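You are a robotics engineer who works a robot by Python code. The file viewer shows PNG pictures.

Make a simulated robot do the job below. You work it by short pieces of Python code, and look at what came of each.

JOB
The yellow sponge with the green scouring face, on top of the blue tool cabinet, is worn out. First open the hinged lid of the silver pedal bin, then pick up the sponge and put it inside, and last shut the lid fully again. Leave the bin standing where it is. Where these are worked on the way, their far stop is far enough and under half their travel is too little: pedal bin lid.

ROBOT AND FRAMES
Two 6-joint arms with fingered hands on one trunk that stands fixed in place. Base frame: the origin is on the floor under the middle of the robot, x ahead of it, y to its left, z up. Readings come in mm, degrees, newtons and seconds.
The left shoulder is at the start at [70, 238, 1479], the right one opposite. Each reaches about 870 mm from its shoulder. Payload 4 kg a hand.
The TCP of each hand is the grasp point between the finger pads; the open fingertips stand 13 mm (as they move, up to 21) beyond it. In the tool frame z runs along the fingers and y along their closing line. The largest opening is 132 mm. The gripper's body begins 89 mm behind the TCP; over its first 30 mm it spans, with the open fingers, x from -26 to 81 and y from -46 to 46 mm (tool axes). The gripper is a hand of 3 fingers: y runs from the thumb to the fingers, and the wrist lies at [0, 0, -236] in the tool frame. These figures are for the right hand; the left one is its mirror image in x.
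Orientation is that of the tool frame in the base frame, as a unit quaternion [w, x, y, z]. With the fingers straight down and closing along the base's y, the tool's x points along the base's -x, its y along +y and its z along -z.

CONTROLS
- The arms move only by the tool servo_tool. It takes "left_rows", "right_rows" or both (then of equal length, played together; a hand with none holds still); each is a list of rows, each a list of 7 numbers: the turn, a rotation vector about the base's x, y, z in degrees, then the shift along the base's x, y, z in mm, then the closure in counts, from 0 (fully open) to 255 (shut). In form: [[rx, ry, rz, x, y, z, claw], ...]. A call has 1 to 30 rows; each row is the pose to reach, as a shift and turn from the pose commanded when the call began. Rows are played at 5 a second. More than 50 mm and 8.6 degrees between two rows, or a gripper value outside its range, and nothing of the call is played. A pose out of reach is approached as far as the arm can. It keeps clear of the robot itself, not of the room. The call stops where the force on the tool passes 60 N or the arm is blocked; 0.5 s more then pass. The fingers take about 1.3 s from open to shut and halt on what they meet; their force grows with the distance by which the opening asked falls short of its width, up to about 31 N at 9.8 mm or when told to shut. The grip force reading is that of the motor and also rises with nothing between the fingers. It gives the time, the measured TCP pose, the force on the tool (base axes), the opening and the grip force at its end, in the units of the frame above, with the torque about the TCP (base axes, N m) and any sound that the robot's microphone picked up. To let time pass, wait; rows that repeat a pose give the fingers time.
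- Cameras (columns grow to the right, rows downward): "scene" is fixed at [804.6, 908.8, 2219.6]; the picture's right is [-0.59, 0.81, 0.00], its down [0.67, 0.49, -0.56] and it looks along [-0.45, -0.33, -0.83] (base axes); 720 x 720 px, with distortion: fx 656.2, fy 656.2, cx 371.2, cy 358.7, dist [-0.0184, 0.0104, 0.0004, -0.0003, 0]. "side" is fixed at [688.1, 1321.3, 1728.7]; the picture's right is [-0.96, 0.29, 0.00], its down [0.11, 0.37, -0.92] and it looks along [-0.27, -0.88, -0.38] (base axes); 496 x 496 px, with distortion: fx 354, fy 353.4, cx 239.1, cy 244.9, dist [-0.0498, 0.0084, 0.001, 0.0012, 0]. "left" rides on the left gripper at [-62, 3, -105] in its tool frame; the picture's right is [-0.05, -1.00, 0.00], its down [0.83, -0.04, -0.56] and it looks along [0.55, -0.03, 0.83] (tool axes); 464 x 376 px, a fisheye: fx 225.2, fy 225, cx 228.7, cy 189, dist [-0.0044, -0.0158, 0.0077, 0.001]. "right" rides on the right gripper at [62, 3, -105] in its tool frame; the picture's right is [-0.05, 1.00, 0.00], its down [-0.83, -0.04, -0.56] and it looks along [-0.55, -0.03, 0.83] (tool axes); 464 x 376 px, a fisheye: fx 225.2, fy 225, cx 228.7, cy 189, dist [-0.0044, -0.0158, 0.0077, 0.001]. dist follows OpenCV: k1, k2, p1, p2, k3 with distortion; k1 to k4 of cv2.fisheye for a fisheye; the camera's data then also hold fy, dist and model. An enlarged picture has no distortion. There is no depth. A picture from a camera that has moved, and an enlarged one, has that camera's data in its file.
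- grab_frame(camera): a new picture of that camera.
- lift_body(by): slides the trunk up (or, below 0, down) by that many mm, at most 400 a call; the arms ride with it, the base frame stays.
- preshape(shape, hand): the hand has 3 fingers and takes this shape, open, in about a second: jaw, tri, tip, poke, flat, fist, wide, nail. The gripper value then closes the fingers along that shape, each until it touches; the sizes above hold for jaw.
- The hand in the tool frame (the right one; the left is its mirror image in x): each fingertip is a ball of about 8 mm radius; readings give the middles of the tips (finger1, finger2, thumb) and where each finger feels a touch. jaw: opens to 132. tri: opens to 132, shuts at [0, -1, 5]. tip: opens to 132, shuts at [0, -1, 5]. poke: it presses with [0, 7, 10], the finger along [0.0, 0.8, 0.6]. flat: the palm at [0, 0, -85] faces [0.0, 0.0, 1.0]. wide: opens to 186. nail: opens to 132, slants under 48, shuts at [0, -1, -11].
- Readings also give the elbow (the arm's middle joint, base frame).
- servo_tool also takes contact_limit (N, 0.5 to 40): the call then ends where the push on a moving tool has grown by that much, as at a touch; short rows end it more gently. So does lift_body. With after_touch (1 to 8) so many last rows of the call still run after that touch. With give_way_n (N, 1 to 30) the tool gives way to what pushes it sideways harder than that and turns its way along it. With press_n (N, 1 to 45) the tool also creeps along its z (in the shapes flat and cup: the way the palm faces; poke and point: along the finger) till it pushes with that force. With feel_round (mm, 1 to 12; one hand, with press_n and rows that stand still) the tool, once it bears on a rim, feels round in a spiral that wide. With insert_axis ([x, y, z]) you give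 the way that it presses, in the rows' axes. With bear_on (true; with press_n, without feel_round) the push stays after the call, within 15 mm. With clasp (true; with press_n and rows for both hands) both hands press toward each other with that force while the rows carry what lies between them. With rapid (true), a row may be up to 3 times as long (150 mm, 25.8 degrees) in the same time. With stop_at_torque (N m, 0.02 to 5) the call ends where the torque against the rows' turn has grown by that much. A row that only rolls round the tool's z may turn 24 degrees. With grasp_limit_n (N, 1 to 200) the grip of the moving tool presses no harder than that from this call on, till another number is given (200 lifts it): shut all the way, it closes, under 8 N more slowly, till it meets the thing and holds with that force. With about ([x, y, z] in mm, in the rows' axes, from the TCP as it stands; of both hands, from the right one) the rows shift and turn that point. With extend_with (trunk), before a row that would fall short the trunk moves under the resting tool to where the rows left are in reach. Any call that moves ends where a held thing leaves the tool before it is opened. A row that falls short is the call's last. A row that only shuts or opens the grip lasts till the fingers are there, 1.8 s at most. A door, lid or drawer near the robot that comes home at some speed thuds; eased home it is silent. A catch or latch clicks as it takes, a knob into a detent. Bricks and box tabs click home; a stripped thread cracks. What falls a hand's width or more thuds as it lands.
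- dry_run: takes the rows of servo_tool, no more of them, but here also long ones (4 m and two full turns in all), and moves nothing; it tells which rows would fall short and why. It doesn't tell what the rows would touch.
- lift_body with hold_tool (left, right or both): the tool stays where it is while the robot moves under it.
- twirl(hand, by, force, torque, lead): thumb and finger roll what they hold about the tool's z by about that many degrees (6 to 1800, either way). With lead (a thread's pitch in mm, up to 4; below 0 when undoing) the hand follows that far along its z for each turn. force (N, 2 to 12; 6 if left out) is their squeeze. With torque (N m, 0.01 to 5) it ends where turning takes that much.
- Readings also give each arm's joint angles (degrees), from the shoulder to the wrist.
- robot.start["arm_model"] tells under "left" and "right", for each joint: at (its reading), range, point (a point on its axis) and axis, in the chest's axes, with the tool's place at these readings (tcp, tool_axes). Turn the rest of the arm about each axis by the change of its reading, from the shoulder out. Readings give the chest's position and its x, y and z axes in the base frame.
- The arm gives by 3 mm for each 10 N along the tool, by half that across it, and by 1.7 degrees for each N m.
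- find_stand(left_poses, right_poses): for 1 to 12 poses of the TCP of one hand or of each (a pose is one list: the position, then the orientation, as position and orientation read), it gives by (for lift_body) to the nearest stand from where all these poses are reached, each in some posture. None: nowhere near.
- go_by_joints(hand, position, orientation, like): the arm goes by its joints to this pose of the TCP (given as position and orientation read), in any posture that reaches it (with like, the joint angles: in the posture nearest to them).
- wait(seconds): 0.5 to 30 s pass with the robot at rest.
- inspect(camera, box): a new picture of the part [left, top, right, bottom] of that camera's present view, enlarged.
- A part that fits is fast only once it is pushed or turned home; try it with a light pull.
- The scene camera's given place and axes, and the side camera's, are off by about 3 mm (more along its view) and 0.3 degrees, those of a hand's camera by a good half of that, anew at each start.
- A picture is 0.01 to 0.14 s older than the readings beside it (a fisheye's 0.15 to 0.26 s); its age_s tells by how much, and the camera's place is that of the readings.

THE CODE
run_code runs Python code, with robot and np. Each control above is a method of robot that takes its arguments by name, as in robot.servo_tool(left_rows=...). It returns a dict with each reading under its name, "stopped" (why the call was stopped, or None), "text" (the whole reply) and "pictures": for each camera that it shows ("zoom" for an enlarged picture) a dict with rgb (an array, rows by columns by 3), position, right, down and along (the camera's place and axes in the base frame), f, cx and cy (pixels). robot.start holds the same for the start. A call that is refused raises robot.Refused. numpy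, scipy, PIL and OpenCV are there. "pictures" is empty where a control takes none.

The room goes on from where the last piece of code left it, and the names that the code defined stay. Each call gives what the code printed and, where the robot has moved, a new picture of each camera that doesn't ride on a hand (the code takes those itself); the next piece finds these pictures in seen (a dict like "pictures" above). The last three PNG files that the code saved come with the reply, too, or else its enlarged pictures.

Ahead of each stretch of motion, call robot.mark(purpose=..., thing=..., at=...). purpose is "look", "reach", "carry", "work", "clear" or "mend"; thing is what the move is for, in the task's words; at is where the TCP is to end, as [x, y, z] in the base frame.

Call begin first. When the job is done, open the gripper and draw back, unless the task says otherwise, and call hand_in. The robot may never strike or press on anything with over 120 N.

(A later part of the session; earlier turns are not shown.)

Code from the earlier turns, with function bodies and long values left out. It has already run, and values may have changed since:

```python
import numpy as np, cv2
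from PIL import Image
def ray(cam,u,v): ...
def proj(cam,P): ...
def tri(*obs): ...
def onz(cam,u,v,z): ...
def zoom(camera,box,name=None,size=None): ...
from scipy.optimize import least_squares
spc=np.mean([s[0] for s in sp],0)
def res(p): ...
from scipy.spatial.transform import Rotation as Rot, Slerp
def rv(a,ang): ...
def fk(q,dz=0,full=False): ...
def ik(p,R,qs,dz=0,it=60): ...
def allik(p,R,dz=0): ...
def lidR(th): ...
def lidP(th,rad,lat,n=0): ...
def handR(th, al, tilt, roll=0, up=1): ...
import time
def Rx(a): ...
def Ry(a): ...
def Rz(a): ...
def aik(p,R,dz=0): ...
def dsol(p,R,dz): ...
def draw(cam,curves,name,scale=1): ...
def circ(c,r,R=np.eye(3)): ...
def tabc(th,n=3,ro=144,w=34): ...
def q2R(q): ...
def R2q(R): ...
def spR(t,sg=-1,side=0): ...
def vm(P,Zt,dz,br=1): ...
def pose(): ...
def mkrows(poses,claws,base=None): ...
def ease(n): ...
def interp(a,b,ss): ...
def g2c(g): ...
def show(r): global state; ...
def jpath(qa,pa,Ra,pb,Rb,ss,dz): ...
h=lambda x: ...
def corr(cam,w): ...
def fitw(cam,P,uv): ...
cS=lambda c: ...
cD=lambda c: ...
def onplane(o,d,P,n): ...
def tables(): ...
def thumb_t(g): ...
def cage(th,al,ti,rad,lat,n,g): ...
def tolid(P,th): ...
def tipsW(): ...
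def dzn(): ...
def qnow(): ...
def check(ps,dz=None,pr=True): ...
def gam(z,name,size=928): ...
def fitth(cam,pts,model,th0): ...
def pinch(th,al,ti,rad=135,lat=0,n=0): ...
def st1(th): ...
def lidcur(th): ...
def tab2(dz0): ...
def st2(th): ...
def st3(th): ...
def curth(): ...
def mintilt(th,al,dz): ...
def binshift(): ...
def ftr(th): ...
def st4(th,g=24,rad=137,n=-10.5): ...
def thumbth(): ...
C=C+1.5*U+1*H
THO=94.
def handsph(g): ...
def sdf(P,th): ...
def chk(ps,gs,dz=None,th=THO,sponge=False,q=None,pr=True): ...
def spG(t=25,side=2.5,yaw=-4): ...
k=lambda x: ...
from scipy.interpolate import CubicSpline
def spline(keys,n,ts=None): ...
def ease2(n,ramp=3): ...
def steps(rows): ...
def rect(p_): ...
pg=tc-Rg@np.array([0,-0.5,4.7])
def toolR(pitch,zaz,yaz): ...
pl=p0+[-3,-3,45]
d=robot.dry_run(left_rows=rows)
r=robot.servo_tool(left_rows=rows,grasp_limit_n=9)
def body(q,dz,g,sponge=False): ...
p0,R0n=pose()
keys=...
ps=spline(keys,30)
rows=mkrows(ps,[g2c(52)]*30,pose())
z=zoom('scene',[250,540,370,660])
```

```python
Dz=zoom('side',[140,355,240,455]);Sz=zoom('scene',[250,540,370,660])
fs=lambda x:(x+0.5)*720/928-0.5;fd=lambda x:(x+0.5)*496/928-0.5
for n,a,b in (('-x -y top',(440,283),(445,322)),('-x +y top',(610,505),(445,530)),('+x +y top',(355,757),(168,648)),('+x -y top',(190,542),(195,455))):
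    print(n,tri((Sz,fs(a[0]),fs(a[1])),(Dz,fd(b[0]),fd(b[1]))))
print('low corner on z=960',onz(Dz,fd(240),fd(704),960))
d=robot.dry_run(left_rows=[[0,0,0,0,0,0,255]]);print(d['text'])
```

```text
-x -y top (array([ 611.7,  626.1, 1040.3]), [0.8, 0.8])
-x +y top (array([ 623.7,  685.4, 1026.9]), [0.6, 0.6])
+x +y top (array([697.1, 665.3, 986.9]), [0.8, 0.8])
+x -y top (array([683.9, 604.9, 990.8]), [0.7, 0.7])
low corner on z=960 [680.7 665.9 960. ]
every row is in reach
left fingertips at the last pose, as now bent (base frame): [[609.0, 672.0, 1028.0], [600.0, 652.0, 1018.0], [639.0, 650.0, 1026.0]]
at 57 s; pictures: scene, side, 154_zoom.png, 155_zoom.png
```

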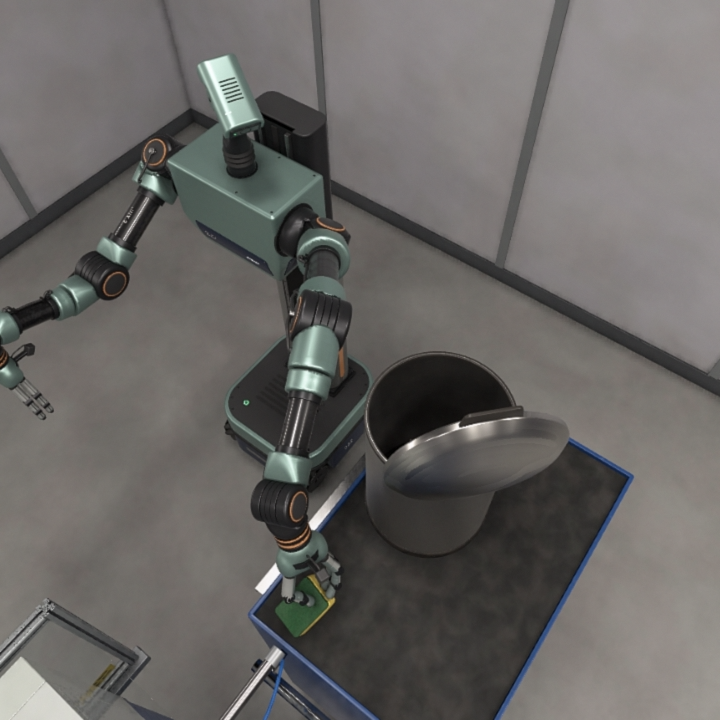

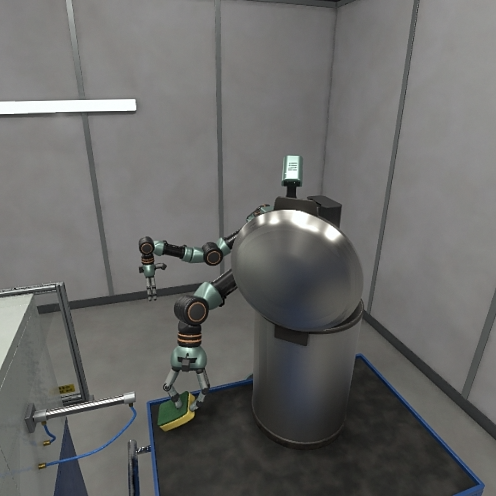

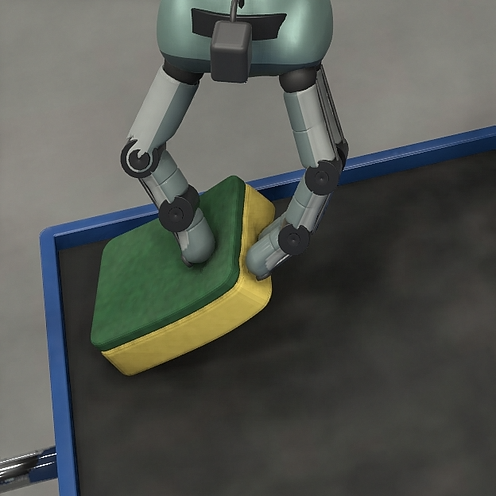

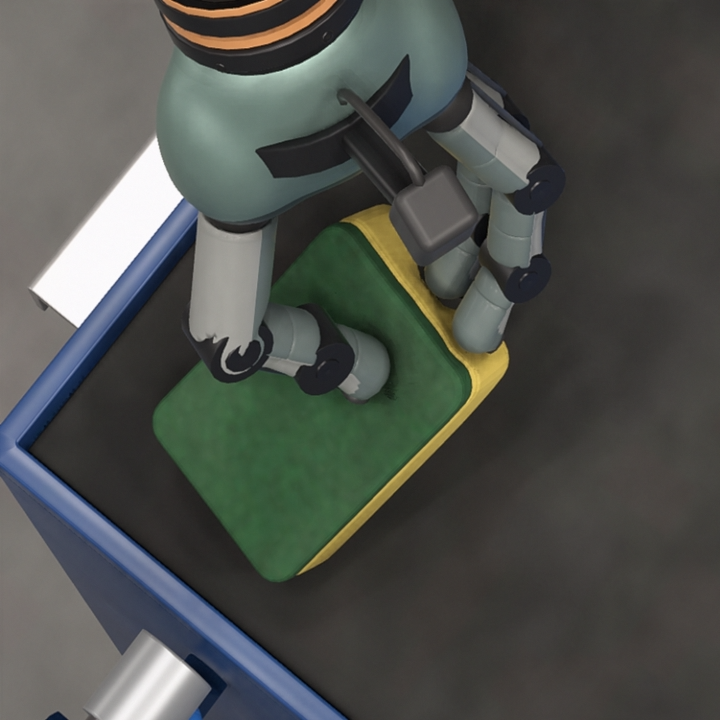

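```python
p0,R0n=pose()
robot.mark(purpose='mend',thing='yellow sponge',at=[float(x) for x in pg])
a1=p0+[-27,13,-23]
ps=interp((p0,R0n),(a1,R0n),ease(4));cl=[255]*4
a2=np.array([620.,651,1014])
for s,g in zip((0.0,0.1,0.3,0.55,0.8,1,1),(40,60,80,98,112,117,117)):
    p=a1+(a2-a1)*s;p[2]=a1[2]+(a2[2]-a1[2])*min(1,s*2.5+0.1);ps.append((p,R0n));cl.append(g2c(g))
chk(ps,[20]*4+[40,60,80,98,112,117,117])
rows=mkrows(ps,cl,pose())
d=robot.dry_run(left_rows=rows);print(d['text'])
if d['text'].startswith('every row'):
    r=robot.servo_tool(left_rows=rows,grasp_limit_n=9);show(r)
    G3=robot.grab_frame(camera='left')['pictures']['left']
    Image.fromarray(G3['rgb']).resize((928,752),Image.LANCZOS).save('a.png')
    Dz=zoom('side',[140,355,240,455]);gam(Dz,'b.png')
    Sz=zoom('scene',[250,540,370,660]);gam(Sz,'c.png')
```

```text
[ 614.7  657.2 1022.2] [-55.6 143.6  48.7 -41.4  54.2 -32.9] 0.0 {'bin': 38, 'lid': 150, 'tab': 324, 'cab': 43}
[ 606.6  661.1 1015.3] [-54.3 142.2  51.5 -43.7  52.8 -31.7] 0.0 {'bin': 30, 'lid': 148, 'tab': 322, 'cab': 36}
[ 598.5  665.  1008.4] [-53.1 140.8  54.  -46.   51.5 -30.5] 0.0 {'bin': 23, 'lid': 146, 'tab': 319, 'cab': 29}
[ 593.1  667.6 1003.8] [-52.4 139.9  55.5 -47.5  50.7 -29.8] 0.0 {'bin': 18, 'lid': 145, 'tab': 318, 'cab': 24}
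[ 593.1  667.6 1004.8] [-52.3 139.9  55.5 -47.5  50.8 -29.8] 0.0 {'bin': 18, 'lid': 145, 'tab': 318, 'cab': 25}
[ 595.8  665.9 1007.4] [-52.6 140.4  54.8 -46.8  51.2 -30.1] 0.0 {'bin': 20, 'lid': 145, 'tab': 318, 'cab': 27}
[ 601.2  662.6 1012.5] [-53.2 141.3  53.4 -45.4  52.1 -30.7] 0.0 {'bin': 26, 'lid': 146, 'tab': 320, 'cab': 32}
[ 607.9  658.5 1014. ] [-54.4 142.5  51.7 -43.7  52.6 -31.3] 0.0 {'bin': 32, 'lid': 151, 'tab': 323, 'cab': 33}
[ 614.6  654.3 1014. ] [-55.8 143.6  49.9 -42.   53.1 -31.8] 0.0 {'bin': 39, 'lid': 156, 'tab': 327, 'cab': 33}
[ 620.  651. 1014.] [-57.  144.4  48.4 -40.6  53.6 -32.2] 0.0 {'bin': 44, 'lid': 161, 'tab': 331, 'cab': 33}
[ 620.  651. 1014.] [-57.  144.4  48.4 -40.6  53.6 -32.2] 0.0 {'bin': 44, 'lid': 161, 'tab': 331, 'cab': 33}
every row is in reach
left fingertips at the last pose, as now bent (base frame): [[609.0, 668.0, 1015.0], [600.0, 649.0, 1005.0], [639.0, 646.0, 1014.0]]
stopped: None | t 60.4
   left_position [620.2, 651.3, 1014.4]
   left_force [1.2, -0.3, -0.9]
   left_torque [-0.03, 0.0, 0.0]
   left_finger_gap 113.1
   left_grip_force 0.1
   left_fingertips [[-12.0, 66.1, 4.7], [12.2, 65.7, 6.5], [0.4, -67.2, 4.5]]
   left_joint angles [-55.3, 144.0, 0.0, 50.3, -42.1, 53.2, -31.3]
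   left_elbow [300.7, 424.6, 1311.1]
   chest position [4.3, 0.9, 1189.4]
   ["left joints allow a turn about the tool's z of: [140.0, -200.0]"]
at 60 s; pictures: scene, side, a.png, b.png, c.png
```

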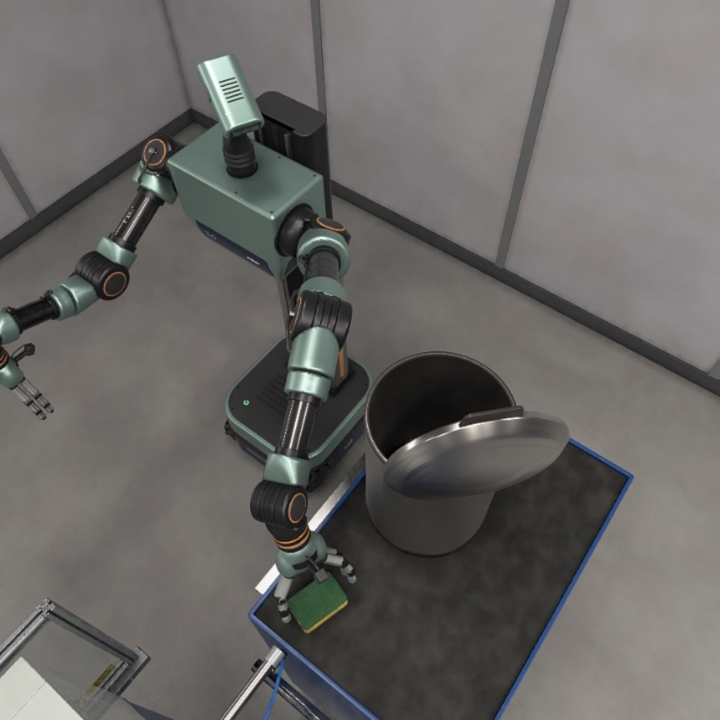

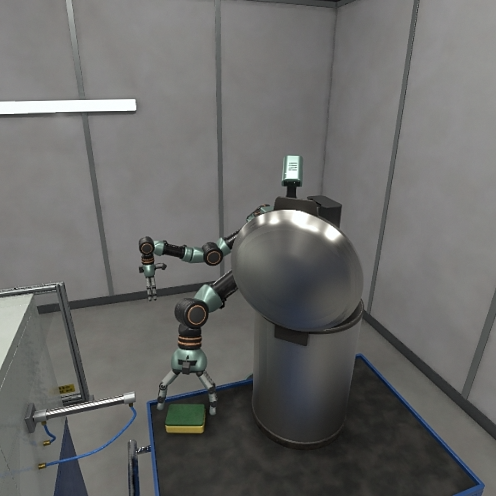

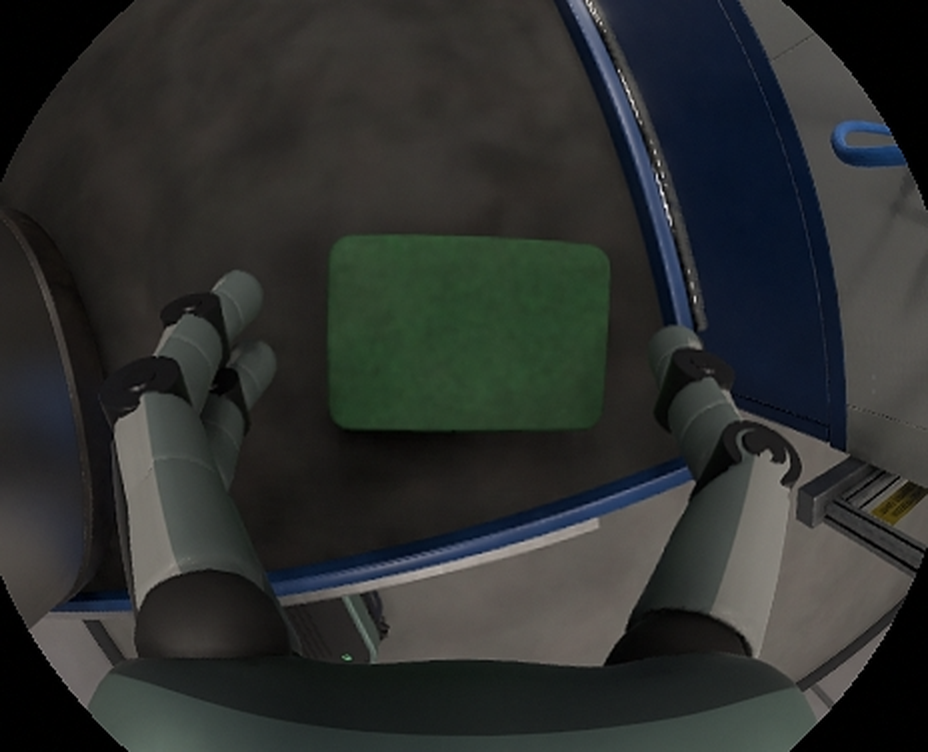

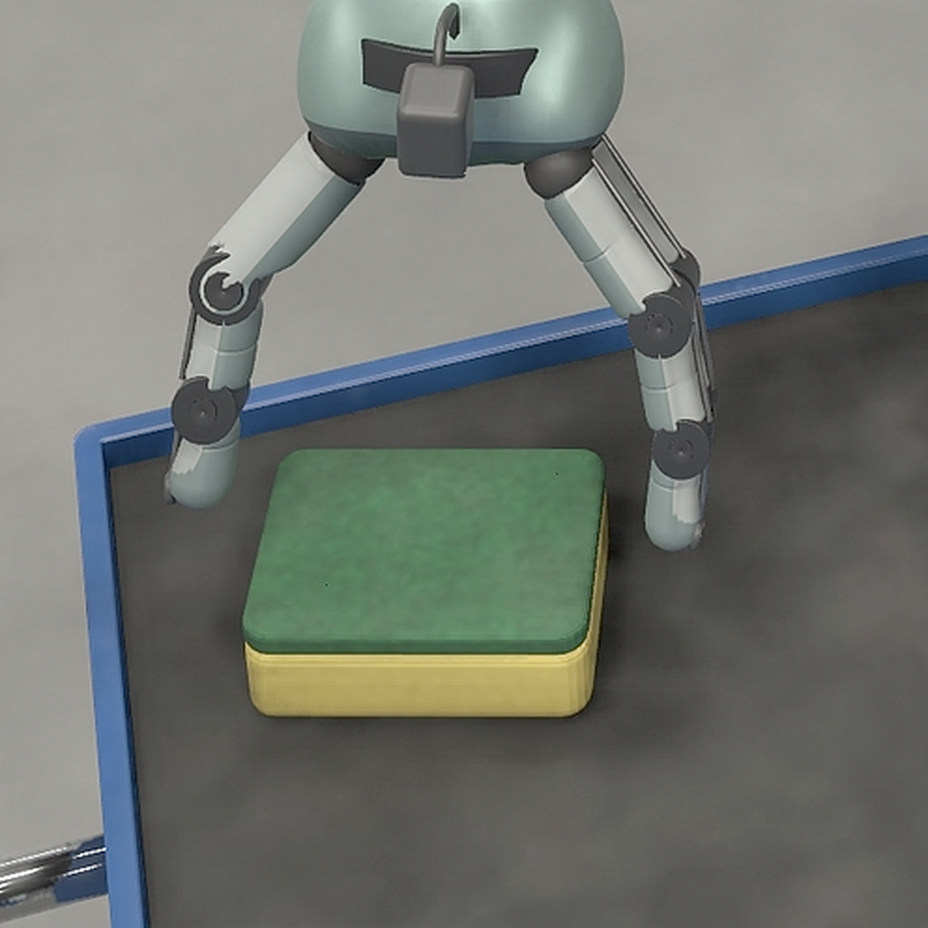

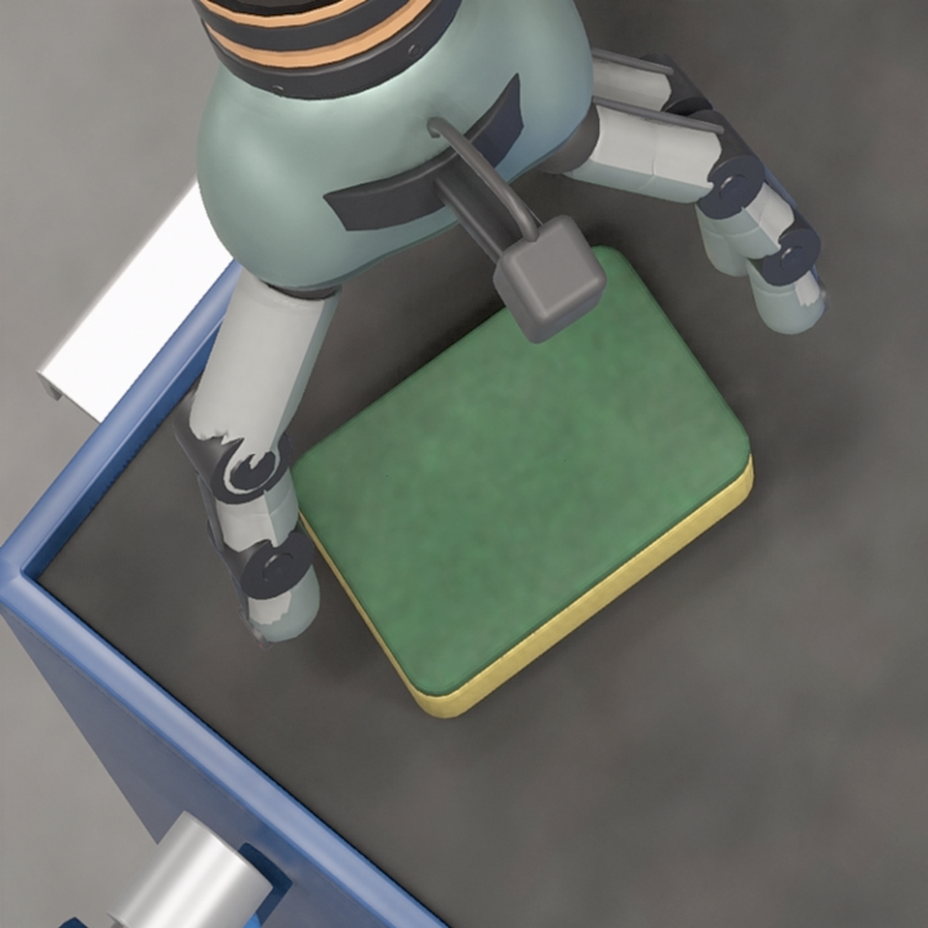

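```python
cc=[(330,233),(612,246),(602,430),(329,430)]
G3z=zoom('left',[145,75,325,255]);gam(G3z,'a.png')
print(proj(G3,rect([624.1,658.4,991.8,np.radians(-15.6),47,32.2]))*2)
rr=least_squares(lambda p_:(proj(G3,rect([p_[0],p_[1],991.8,p_[2],47,32.2]))-h(np.array(cc))).ravel(),[625,655,-0.28]);print(rr.x,np.degrees(rr.x[2]),rr.fun)
print(np.mean([onz(Sz,fs(u),fs(v),993) for u,v in ((285,470),(608,235),(757,455),(430,703))],0),'was',spc)
Rg=spG(25,0.7,-5);tc=np.array([rr.x[0],rr.x[1],977.8]);pg=tc-Rg@np.array([0,-0.5,4.7])
qg=chk([(pg,Rg)],[112]);print([pg+Rg@np.array(v) for v in ((-12,55,5),(12,55,5),(0,-56,4))])
from scipy.optimize import minimize
def body(q,dz,g,sponge=False):
    p,R,pts,axs=fk(q,dz,True);S=HS[g] if g in HS else HS.setdefault(g,handsph(g))
    if sponge: S=np.vstack([S,[(x,y,8,26) for x in (-16,16) for y in (-22,0,22)]])
    P=[S[:,:3]@R.T+p];r_=[S[:,3]]
    for a,b,rr_ in ((pts[1],pts[2],50),(pts[2],pts[3],60),(pts[3],pts[4],48)):
        P.append(a+(b-a)*np.linspace(0,1,8)[:,None]);r_.append(np.full(8,rr_))
    return np.vstack(P),np.concatenate(r_)
HS={}
dz_=dzn()
qA,_=ik(pg+[-4,-2,50],Rg,qg,dz_)
pB=np.array([325,690,1200.]);RB=toolR(88,60,98);qB,_=ik(pB,RB,[12,112,64,-75,111,-108],dz_)
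tk=np.array([0,.25,.5,.7,.85,1]);sv=np.linspace(0,1,25)
init=[]
for p,R in [(np.array([585,650,1210.]),toolR(70,55,148)),(np.array([490,640,1380.]),toolR(60,55,128)),(np.array([365,660,1395.]),toolR(60,62,108)),(np.array([330,686,1320.]),toolR(75,62,100))]:
    init.append(ik(p,R,(qA+qB)/2,dz_,200)[0])
def qpath(x,s): return CubicSpline(tk,np.vstack([qA,x.reshape(4,6),qB]),bc_type='natural')(s)
def resid(x):
    Q=qpath(x,sv);out=[];Ps=[]
    for q in Q:
        P,r_=body(q,dz_,80,True);dd=sdf(P,THO);Ps.append(P[11])
        out+=[max(0,32-(dd['bin']-r_).min()),max(0,36-(dd['lid']-r_).min()),max(0,q[1]-144.3)*12,max(0,32-q[2])*4,max(0,q[4]-111)*6,max(0,-62-q[0])*6]
    Ps=np.array(Ps)
    return np.r_[out,0.25*np.diff(Ps,axis=0).ravel(),0.6*np.diff(Ps,2,axis=0).ravel(),0.5*np.diff(Q,axis=0).ravel(),3*np.diff(Q,2,axis=0).ravel()]
t=time.time();so=least_squares(resid,np.array(init).ravel(),max_nfev=30,diff_step=1e-3);print(time.time()-t,so.cost)
_=chk([fk(q,dz_) for q in qpath(so.x,sv)],[80]*25,sponge=True,q=qA)
```

```text
[[310.6 227.2]
 [594.8 228.5]
 [591.6 416.5]
 [315.8 421.5]]
[628.1 653.3  -0.3] -17.319788532807674 [-0.3  0.4  0.2 -0.3  0.2  0.5  0.1 -0.5]
[624.1 656.4 993. ] was [620.9 660.4 993.1]
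[626.9 651.6 982.1] [-63.  145.4  44.7 -37.5  52.  -34.6] 0.0 {'bin': 52, 'lid': 184, 'tab': 349, 'cab': 2}
[array([579.7, 682.7, 981.9]), array([572.4, 662.2, 971.8]), array([680.2, 634.1, 979.1])]
9.33622431755066 847.736040250278
[ 622.9  649.6 1032.1] [-56.8 145.4  45.9 -39.6  56.6 -35.3] 0.0 {'bin': 49, 'lid': 155, 'tab': 327, 'cab': 31}
[ 617.9  648.1 1063.5] [-52.3 144.5  46.4 -38.8  59.3 -37.7] 0.0 {'bin': 43, 'lid': 130, 'tab': 298, 'cab': 62}
[ 611.6  645.6 1094.1] [-48.  143.7  47.  -38.1  61.9 -40.1] 0.0 {'bin': 43, 'lid': 107, 'tab': 268, 'cab': 93}
[ 604.4  642.3 1124.1] [-43.7 143.   47.4 -37.4  64.5 -42.5] 0.0 {'bin': 47, 'lid': 88, 'tab': 239, 'cab': 122}
[ 596.6  638.3 1153.7] [-39.5 142.4  47.9 -36.8  67.  -44.9] 0.0 {'bin': 55, 'lid': 74, 'tab': 212, 'cab': 152}
[ 588.3  633.7 1183.1] [-35.4 142.1  48.2 -36.3  69.4 -47.4] 0.0 {'bin': 64, 'lid': 66, 'tab': 189, 'cab': 180}
[ 579.8  628.7 1212.5] [-31.6 142.   48.4 -36.   71.7 -49.9] 0.0 {'bin': 56, 'lid': 64, 'tab': 171, 'cab': 209}
[ 570.9  623.6 1242.1] [-28.  142.3  48.4 -35.9  73.8 -52.4] 0.0 {'bin': 50, 'lid': 50, 'tab': 157, 'cab': 239}
[ 560.9  619.  1271.3] [-24.6 142.7  48.4 -36.   75.9 -55. ] 0.0 {'bin': 42, 'lid': 39, 'tab': 148, 'cab': 267}
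[ 549.2  615.7 1299.2] [-21.2 143.1  48.3 -36.3  77.8 -57.6] 0.0 {'bin': 36, 'lid': 35, 'tab': 144, 'cab': 295}
[ 535.4  614.2 1324.8] [-18.  143.3  48.1 -36.8  79.7 -60.3] 0.0 {'bin': 31, 'lid': 35, 'tab': 144, 'cab': 320}
[ 519.   615.1 1347.2] [-14.8 143.2  48.  -37.6  81.7 -63.2] 0.0 {'bin': 31, 'lid': 39, 'tab': 128, 'cab': 321}
[ 500.1  619.1 1365.2] [-11.5 142.6  47.9 -38.7  83.6 -66.1] 0.0 {'bin': 31, 'lid': 40, 'tab': 113, 'cab': 321}
[ 479.   626.1 1377.6] [ -8.1 141.4  47.8 -40.   85.7 -69.2] 0.0 {'bin': 29, 'lid': 35, 'tab': 99, 'cab': 321}
[ 456.7  635.3 1383.8] [ -4.7 139.6  48.  -41.6  87.8 -72.4] 0.0 {'bin': 33, 'lid': 39, 'tab': 88, 'cab': 321}
[ 434.4  645.5 1383.8] [ -1.4 137.4  48.3 -43.7  90.  -75.7] 0.0 {'bin': 36, 'lid': 46, 'tab': 82, 'cab': 320}
[ 413.3  655.6 1377.9] [  1.8 135.   48.9 -46.   92.3 -79.1] 0.0 {'bin': 36, 'lid': 52, 'tab': 81, 'cab': 319}
[ 394.2  664.7 1366.8] [  4.8 132.4  49.9 -48.8  94.6 -82.6] 0.0 {'bin': 31, 'lid': 57, 'tab': 86, 'cab': 317}
[ 377.4  672.4 1351.4] [  7.5 129.7  51.2 -52.1  96.9 -86.2] 0.0 {'bin': 30, 'lid': 61, 'tab': 96, 'cab': 314}
[ 363.3  678.6 1332.1] [  9.8 126.9  53.  -55.7  99.2 -89.7] 0.0 {'bin': 30, 'lid': 64, 'tab': 108, 'cab': 309}
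[ 351.9  683.5 1309.3] [ 11.7 124.1  55.  -59.6 101.5 -93.3] 0.0 {'bin': 35, 'lid': 64, 'tab': 123, 'cab': 305}
[ 343.   687.  1283.4] [ 13.  121.1  57.4 -63.9 103.8 -96.8] 0.0 {'bin': 38, 'lid': 61, 'tab': 128, 'cab': 284}
[ 335.9  689.2 1255.4] [  13.8  117.9   60.   -68.3  106.  -100.2] 0.0 {'bin': 37, 'lid': 57, 'tab': 124, 'cab': 258}
[ 330.1  690.1 1227.2] [  14.3  114.7   62.7  -73.   108.3 -103.6] 0.0 {'bin': 38, 'lid': 54, 'tab': 125, 'cab': 231}
[ 325.  690. 1200.] [  14.7  111.4   65.6  -77.7  110.5 -107. ] 0.0 {'bin': 28, 'lid': 53, 'tab': 131, 'cab': 205}
at 60 s; pictures: a.png
```

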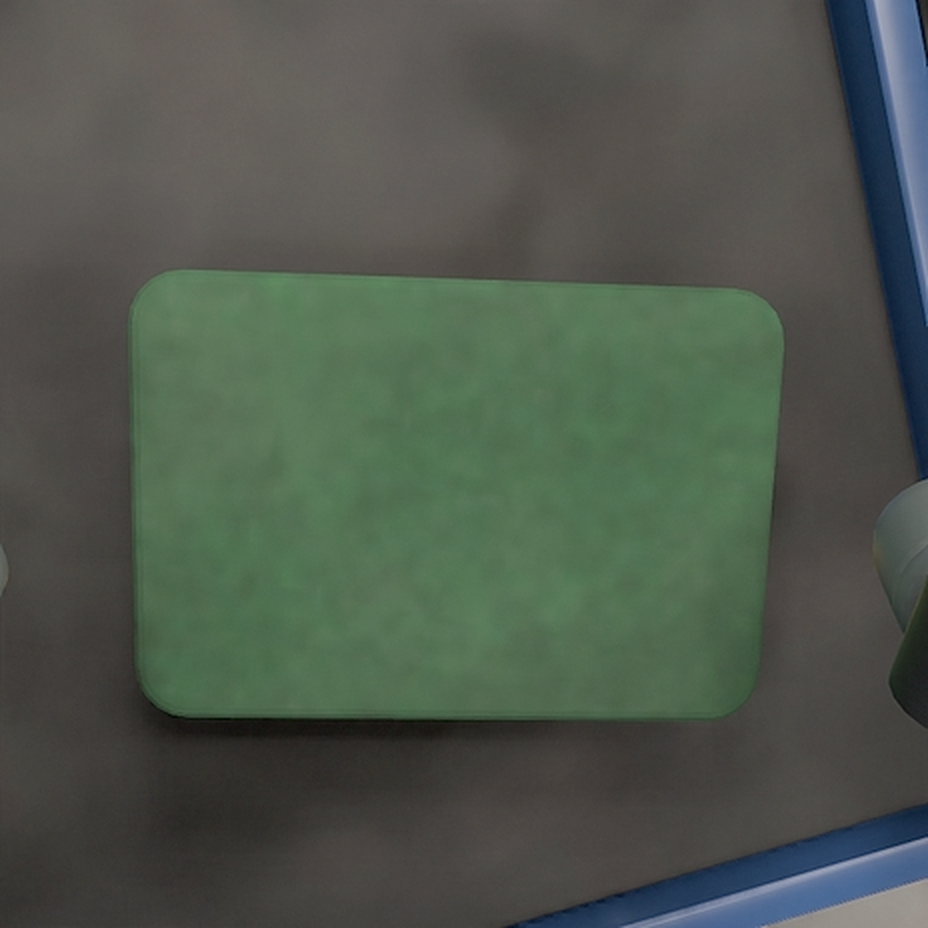

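```python
ps=interp(pose(),(pg,Rg),ease(4))
rows=mkrows(ps,[g2c(116)]*3+[g2c(113)],pose())
d=robot.dry_run(left_rows=rows);print(d['text'])
if d['text'].startswith('every row'):
    robot.mark(purpose='reach',thing='yellow sponge',at=[float(x) for x in pg])
    r=robot.servo_tool(left_rows=rows);show(r);print(tipsW())
    if r['stopped'] is None and np.linalg.norm(pose()[0]-pg)<4:
        r=robot.servo_tool(left_rows=[[0,0,0,0,0,0,g2c(78)]]*2,grasp_limit_n=9);show(r);print(r.get('left_touch'),tipsW())
    Image.fromarray(robot.grab_frame(camera='left')['pictures']['left']['rgb']).resize((928,752),Image.LANCZOS).save('a.png')
    gam(zoom('side',[140,365,240,465]),'b.png')
```

```text
every row is in reach
left fingertips at the last pose, as now bent (base frame): [[569.0, 686.0, 982.0], [562.0, 666.0, 971.0], [691.0, 631.0, 980.0]]
stopped: None | t 61.8
   left_position [626.8, 651.8, 983.2]
   left_force [-0.5, 0.4, 1.7]
   left_torque [0.02, -0.03, -0.02]
   left_finger_gap 113.0
   left_grip_force 0.0
   left_fingertips [[-12.3, 64.0, 5.6], [11.5, 64.3, 4.9], [0.1, -64.2, 5.2]]
   left_joint angles [-61.2, 144.9, 0.0, 46.6, -38.6, 51.6, -33.8]
   left_elbow [314.2, 420.2, 1288.2]
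   chest position [4.5, 0.7, 1189.4]
   ["left joints allow a turn about the tool's z of: [130.0, -200.0]"]
[[571.2 686.2 982. ]
 [563.7 665.7 972.6]
 [688.  631.9 979.7]]
stopped: None | t 63.1
   left_position [626.7, 651.9, 982.1]
   left_force [-0.2, 0.7, 1.2]
   left_torque [-0.01, -0.01, 0.03]
   left_finger_gap 77.9
   left_grip_force 7.1
   left_fingertips [[-13.2, 44.3, 4.8], [12.3, 43.5, 5.1], [0.4, -50.5, 3.9]]
   left_joint angles [-61.5, 145.1, 0.0, 46.2, -38.7, 51.8, -33.7]
   left_elbow [315.7, 421.1, 1288.3]
   chest position [4.3, 0.7, 1189.4]
   ["left joints allow a turn about the tool's z of: [130.0, -200.0]"]
None [[589.8 680.1 982.8]
 [582.8 658.2 971.8]
 [674.7 636.  978.9]]
at 63 s; pictures: scene, side, a.png, b.png
```

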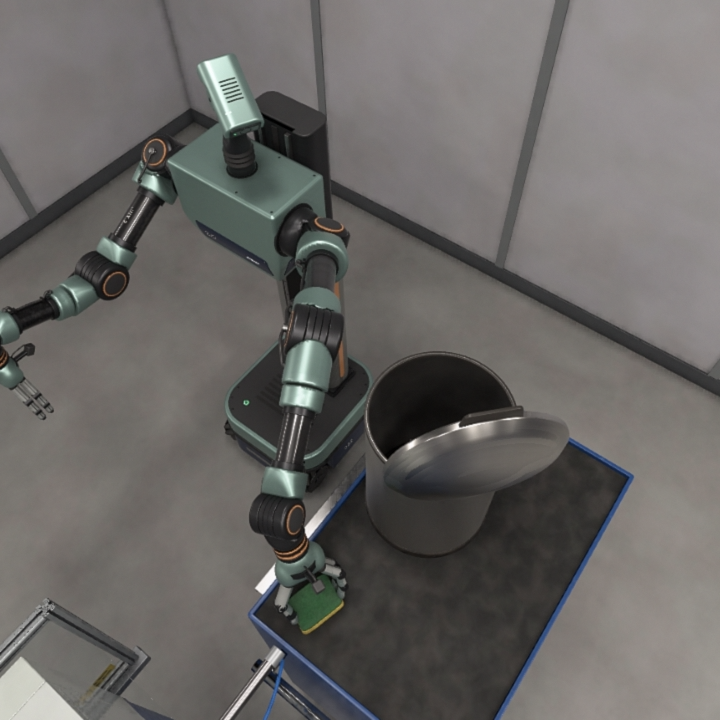

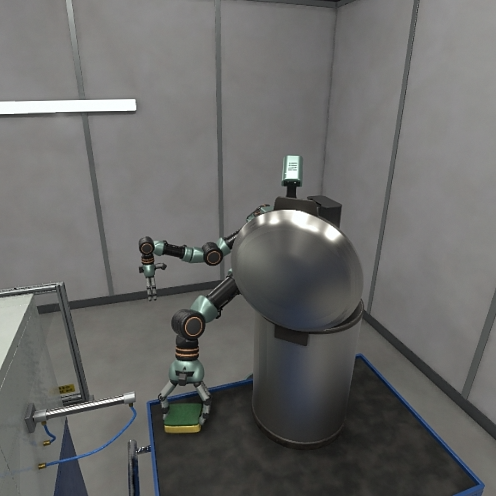

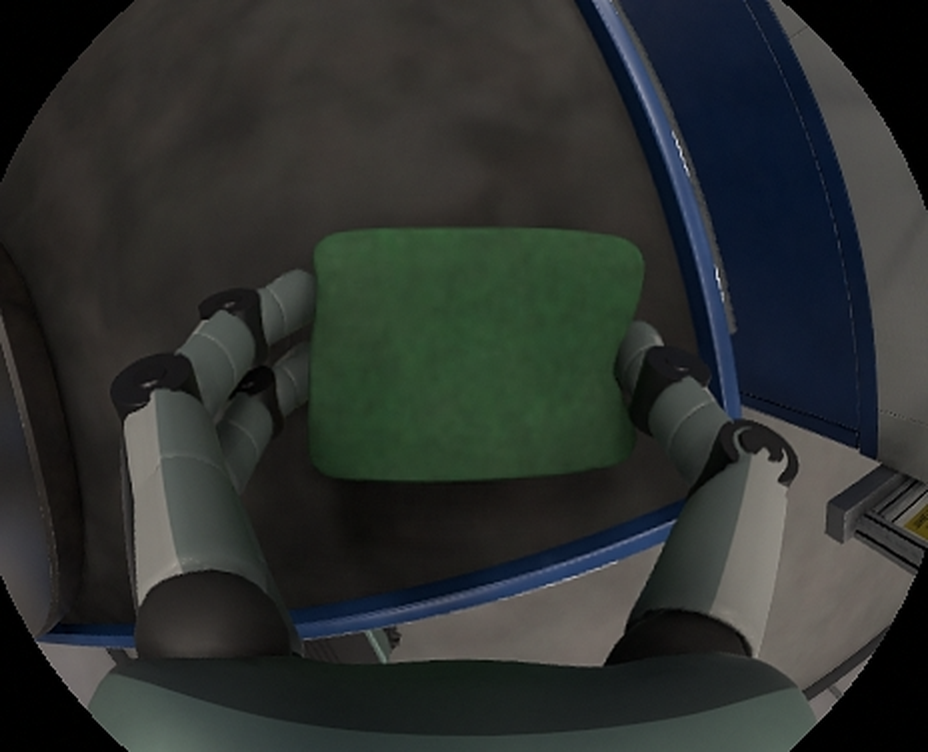

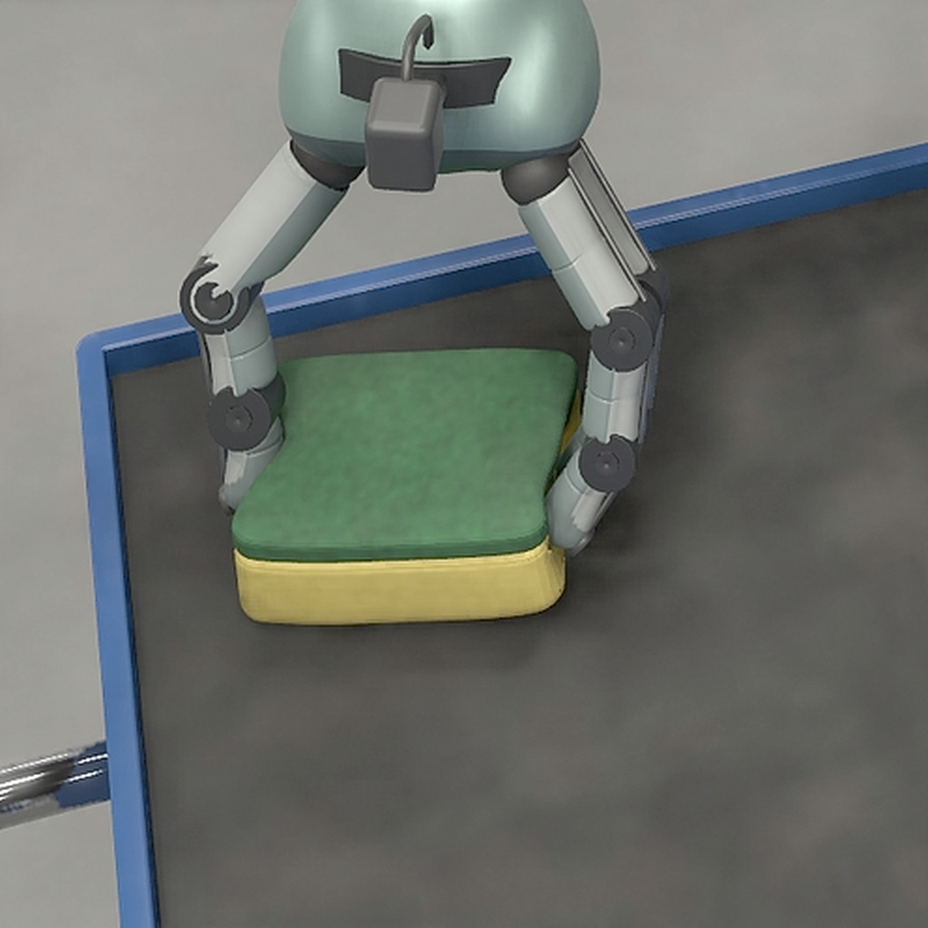

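```python
CL=g2c(78)
p0,R0n=pose()
ps=interp((p0,R0n),(pg+[-5,-1,50],Rg),ease(4))
rows=mkrows(ps,[CL]*4,pose())
d=robot.dry_run(left_rows=rows);print(d['text'])
if d['text'].startswith('every row'):
    robot.mark(purpose='carry',thing='yellow sponge',at=[float(x) for x in pB])
    r=robot.servo_tool(left_rows=rows,grasp_limit_n=9);show(r)
    Image.fromarray(robot.grab_frame(camera='left')['pictures']['left']['rgb']).resize((928,752),Image.LANCZOS).save('a.png')
    gam(zoom('side',[140,355,240,455]),'b.png')
```

```text
every row is in reach
left fingertips at the last pose, as now bent (base frame): [[587.0, 677.0, 1032.0], [581.0, 656.0, 1022.0], [668.0, 636.0, 1029.0]]
stopped: None | t 64.5
   left_position [622.6, 651.8, 1033.3]
   left_force [-0.3, -0.7, 0.4]
   left_torque [-0.01, 0.05, 0.03]
   left_finger_gap 73.5
   left_grip_force 0.7
   left_fingertips [[-12.2, 41.9, 5.2], [12.0, 42.1, 5.9], [-0.4, -51.0, 4.4]]
   left_joint angles [-55.2, 145.0, 0.0, 47.5, -40.9, 56.6, -34.4]
   left_elbow [303.6, 420.7, 1315.8]
   chest position [4.4, 0.7, 1189.4]
   ["left joints allow a turn about the tool's z of: [130.0, -200.0]"]
at 65 s; pictures: scene, side, a.png, b.png
```

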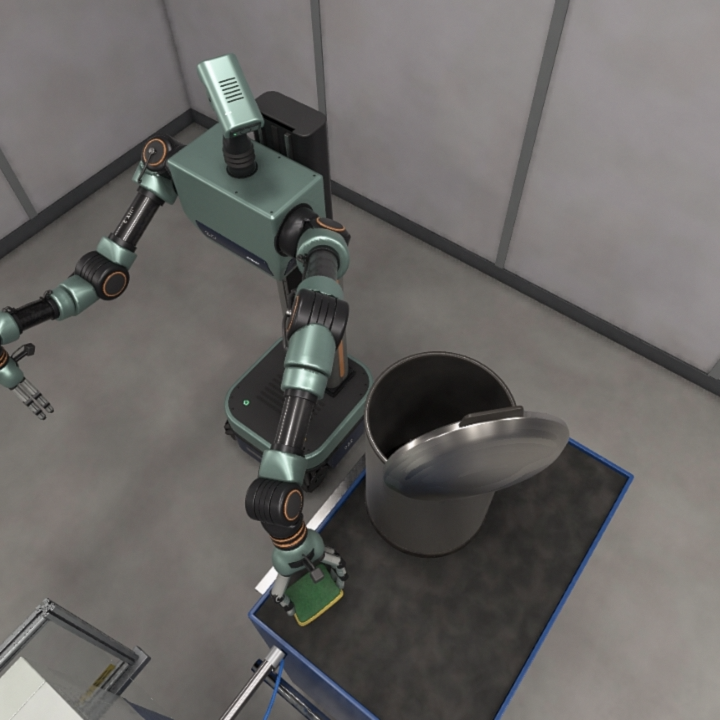

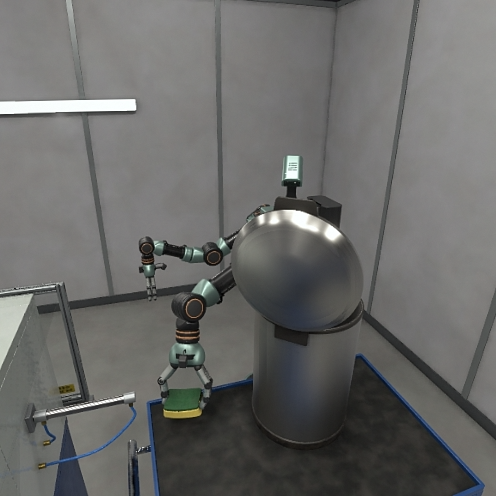

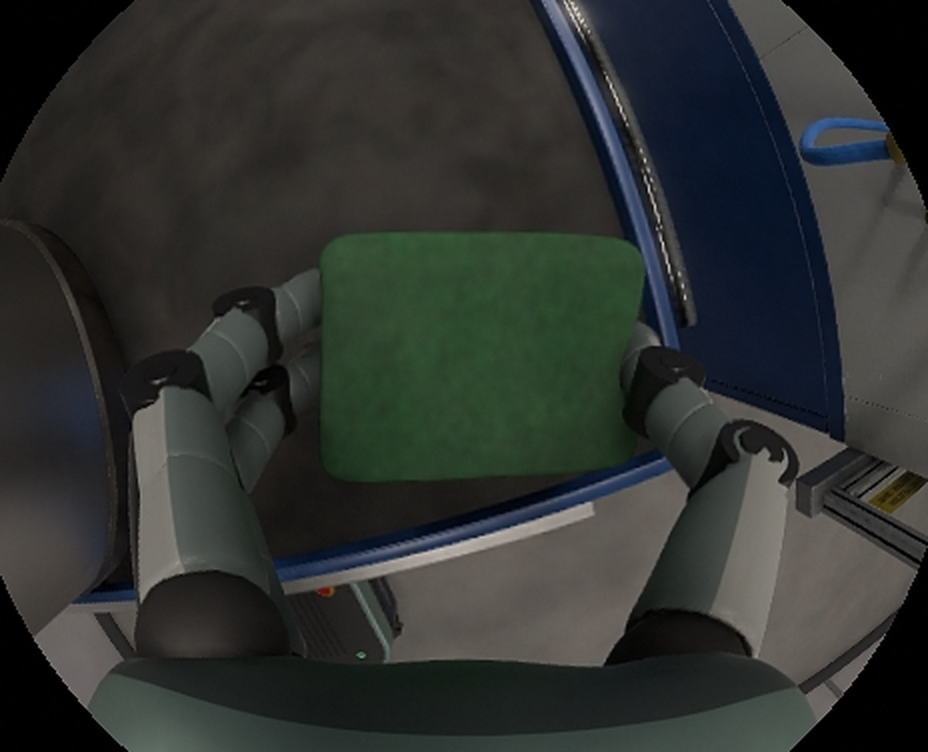

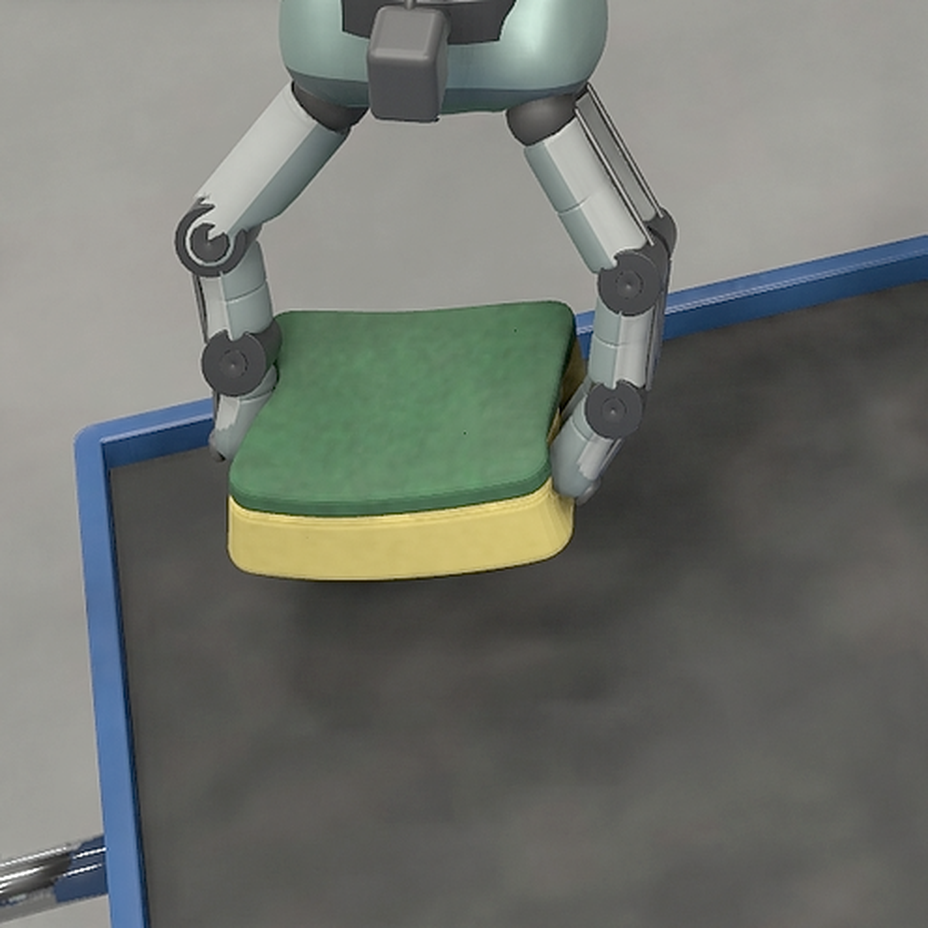

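```python
def green(im):
    im=im.astype(int);m=(im[...,1]>im[...,0]+15)&(im[...,1]>im[...,2]+15);m[:90]=0;m[270:]=0;m[:,:130]=0;m[:,350:]=0
    ys,xs=np.nonzero(m);return len(xs),round(xs.mean(),1) if len(xs) else None,round(ys.mean(),1) if len(xs) else None
gA=green(np.array(Image.open('a.png').resize((464,376))));gB=green(robot.grab_frame(camera='left')['pictures']['left']['rgb']);print(gA,gB)
p0,R0n=pose()
ss=ease2(28,2)
fp,fR=fk(qpath(so.x,0),dz_);dR=Rot.from_matrix(R0n@fR.T).as_rotvec()
ps=[]
for s in ss:
    p,R=fk(qpath(so.x,s),dz_);w=max(0,1-s*3)
    ps.append((p+(p0-fp)*w,Rot.from_rotvec(dR*w).as_matrix()@R))
chk(ps[::3],[80]*10,sponge=True)
rows=mkrows(ps,[CL]*len(ps),pose());print(steps(rows))
d=robot.dry_run(left_rows=rows);print(d['text'])
if d['text'].startswith('every row') and abs(gA[0]-gB[0])<0.08*gA[0] and abs(gA[1]-gB[1])<4:
    r=robot.servo_tool(left_rows=rows,grasp_limit_n=9);show(r);print(binshift())
    im=robot.grab_frame(camera='left')['pictures']['left']['rgb']
    Image.fromarray(np.clip(255*(im/255.)**0.6,0,255).astype(np.uint8)).resize((928,752),Image.LANCZOS).save('a.png')
    gam(zoom('scene',[320,250,600,530]),'b.png')
```

```text
(18138, np.float64(236.3), np.float64(175.5)) (18257, np.float64(236.5), np.float64(175.7))
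[ 620.9  651.2 1044.8] [-55.5 145.1  45.3 -39.   58.  -36.6] 0.0 {'bin': 46, 'lid': 144, 'tab': 317, 'cab': 44}
[ 604.8  644.  1122.2] [-44.3 143.   46.8 -37.3  64.6 -42.5] 0.0 {'bin': 47, 'lid': 88, 'tab': 240, 'cab': 120}
[ 582.8  631.2 1202.2] [-33.1 142.   48.  -36.   71.  -49.1] 0.0 {'bin': 58, 'lid': 64, 'tab': 176, 'cab': 199}
[ 556.9  617.6 1281.6] [-23.3 142.8  48.3 -36.   76.6 -55.9] 0.0 {'bin': 38, 'lid': 37, 'tab': 146, 'cab': 278}
[ 517.4  615.3 1349.1] [-14.5 143.2  47.9 -37.7  81.8 -63.4] 0.0 {'bin': 31, 'lid': 39, 'tab': 126, 'cab': 321}
[ 460.7  633.5 1383.2] [ -5.3 140.   47.9 -41.3  87.4 -71.8] 0.0 {'bin': 32, 'lid': 38, 'tab': 90, 'cab': 321}
[ 402.6  660.8 1372.4] [  3.5 133.6  49.4 -47.5  93.5 -81. ] 0.0 {'bin': 33, 'lid': 55, 'tab': 84, 'cab': 318}
[ 360.   680.1 1326.2] [ 10.4 126.2  53.5 -56.7  99.8 -90.7] 0.0 {'bin': 31, 'lid': 64, 'tab': 111, 'cab': 308}
[ 335.9  689.2 1255.4] [  13.8  117.9   60.   -68.3  106.  -100.2] 0.0 {'bin': 37, 'lid': 57, 'tab': 124, 'cab': 258}
[ 325.  690. 1200.] [  14.7  111.5   65.6  -77.7  110.5 -107. ] 0.0 {'bin': 28, 'lid': 53, 'tab': 131, 'cab': 205}
(np.float64(28.376215852373424), np.float64(6.097155373808439))
every row is in reach
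left fingertips at the last pose, as now bent (base frame): [[331.0, 732.0, 1195.0], [307.0, 729.0, 1194.0], [332.0, 638.0, 1194.0]]
stopped: None | t 70.5
   left_position [325.7, 688.7, 1199.4]
   left_force [1.0, -0.7, -0.4]
   left_torque [0.0, 0.03, -0.02]
   left_finger_gap 74.0
   left_grip_force 1.1
   left_fingertips [[-11.4, 41.0, 5.9], [12.0, 42.1, 5.9], [0.5, -51.2, 4.2]]
   left_joint angles [16.6, 110.7, 0.0, 66.4, -78.5, 111.4, -106.4]
   left_elbow [68.8, 538.7, 1306.2]
   chest position [3.6, 1.7, 1189.3]
   ["left joints allow a turn about the tool's z of: [60.0, -270.0]"]
[('side', 2, 2, 0.89), ('side', 1, 2, 0.92), ('side', 0, 0, 0.94), ('scene', 10, 8, 0.47), ('scene', 2, 2, 0.75)]
at 70 s; pictures: scene, side, a.png, b.png
```

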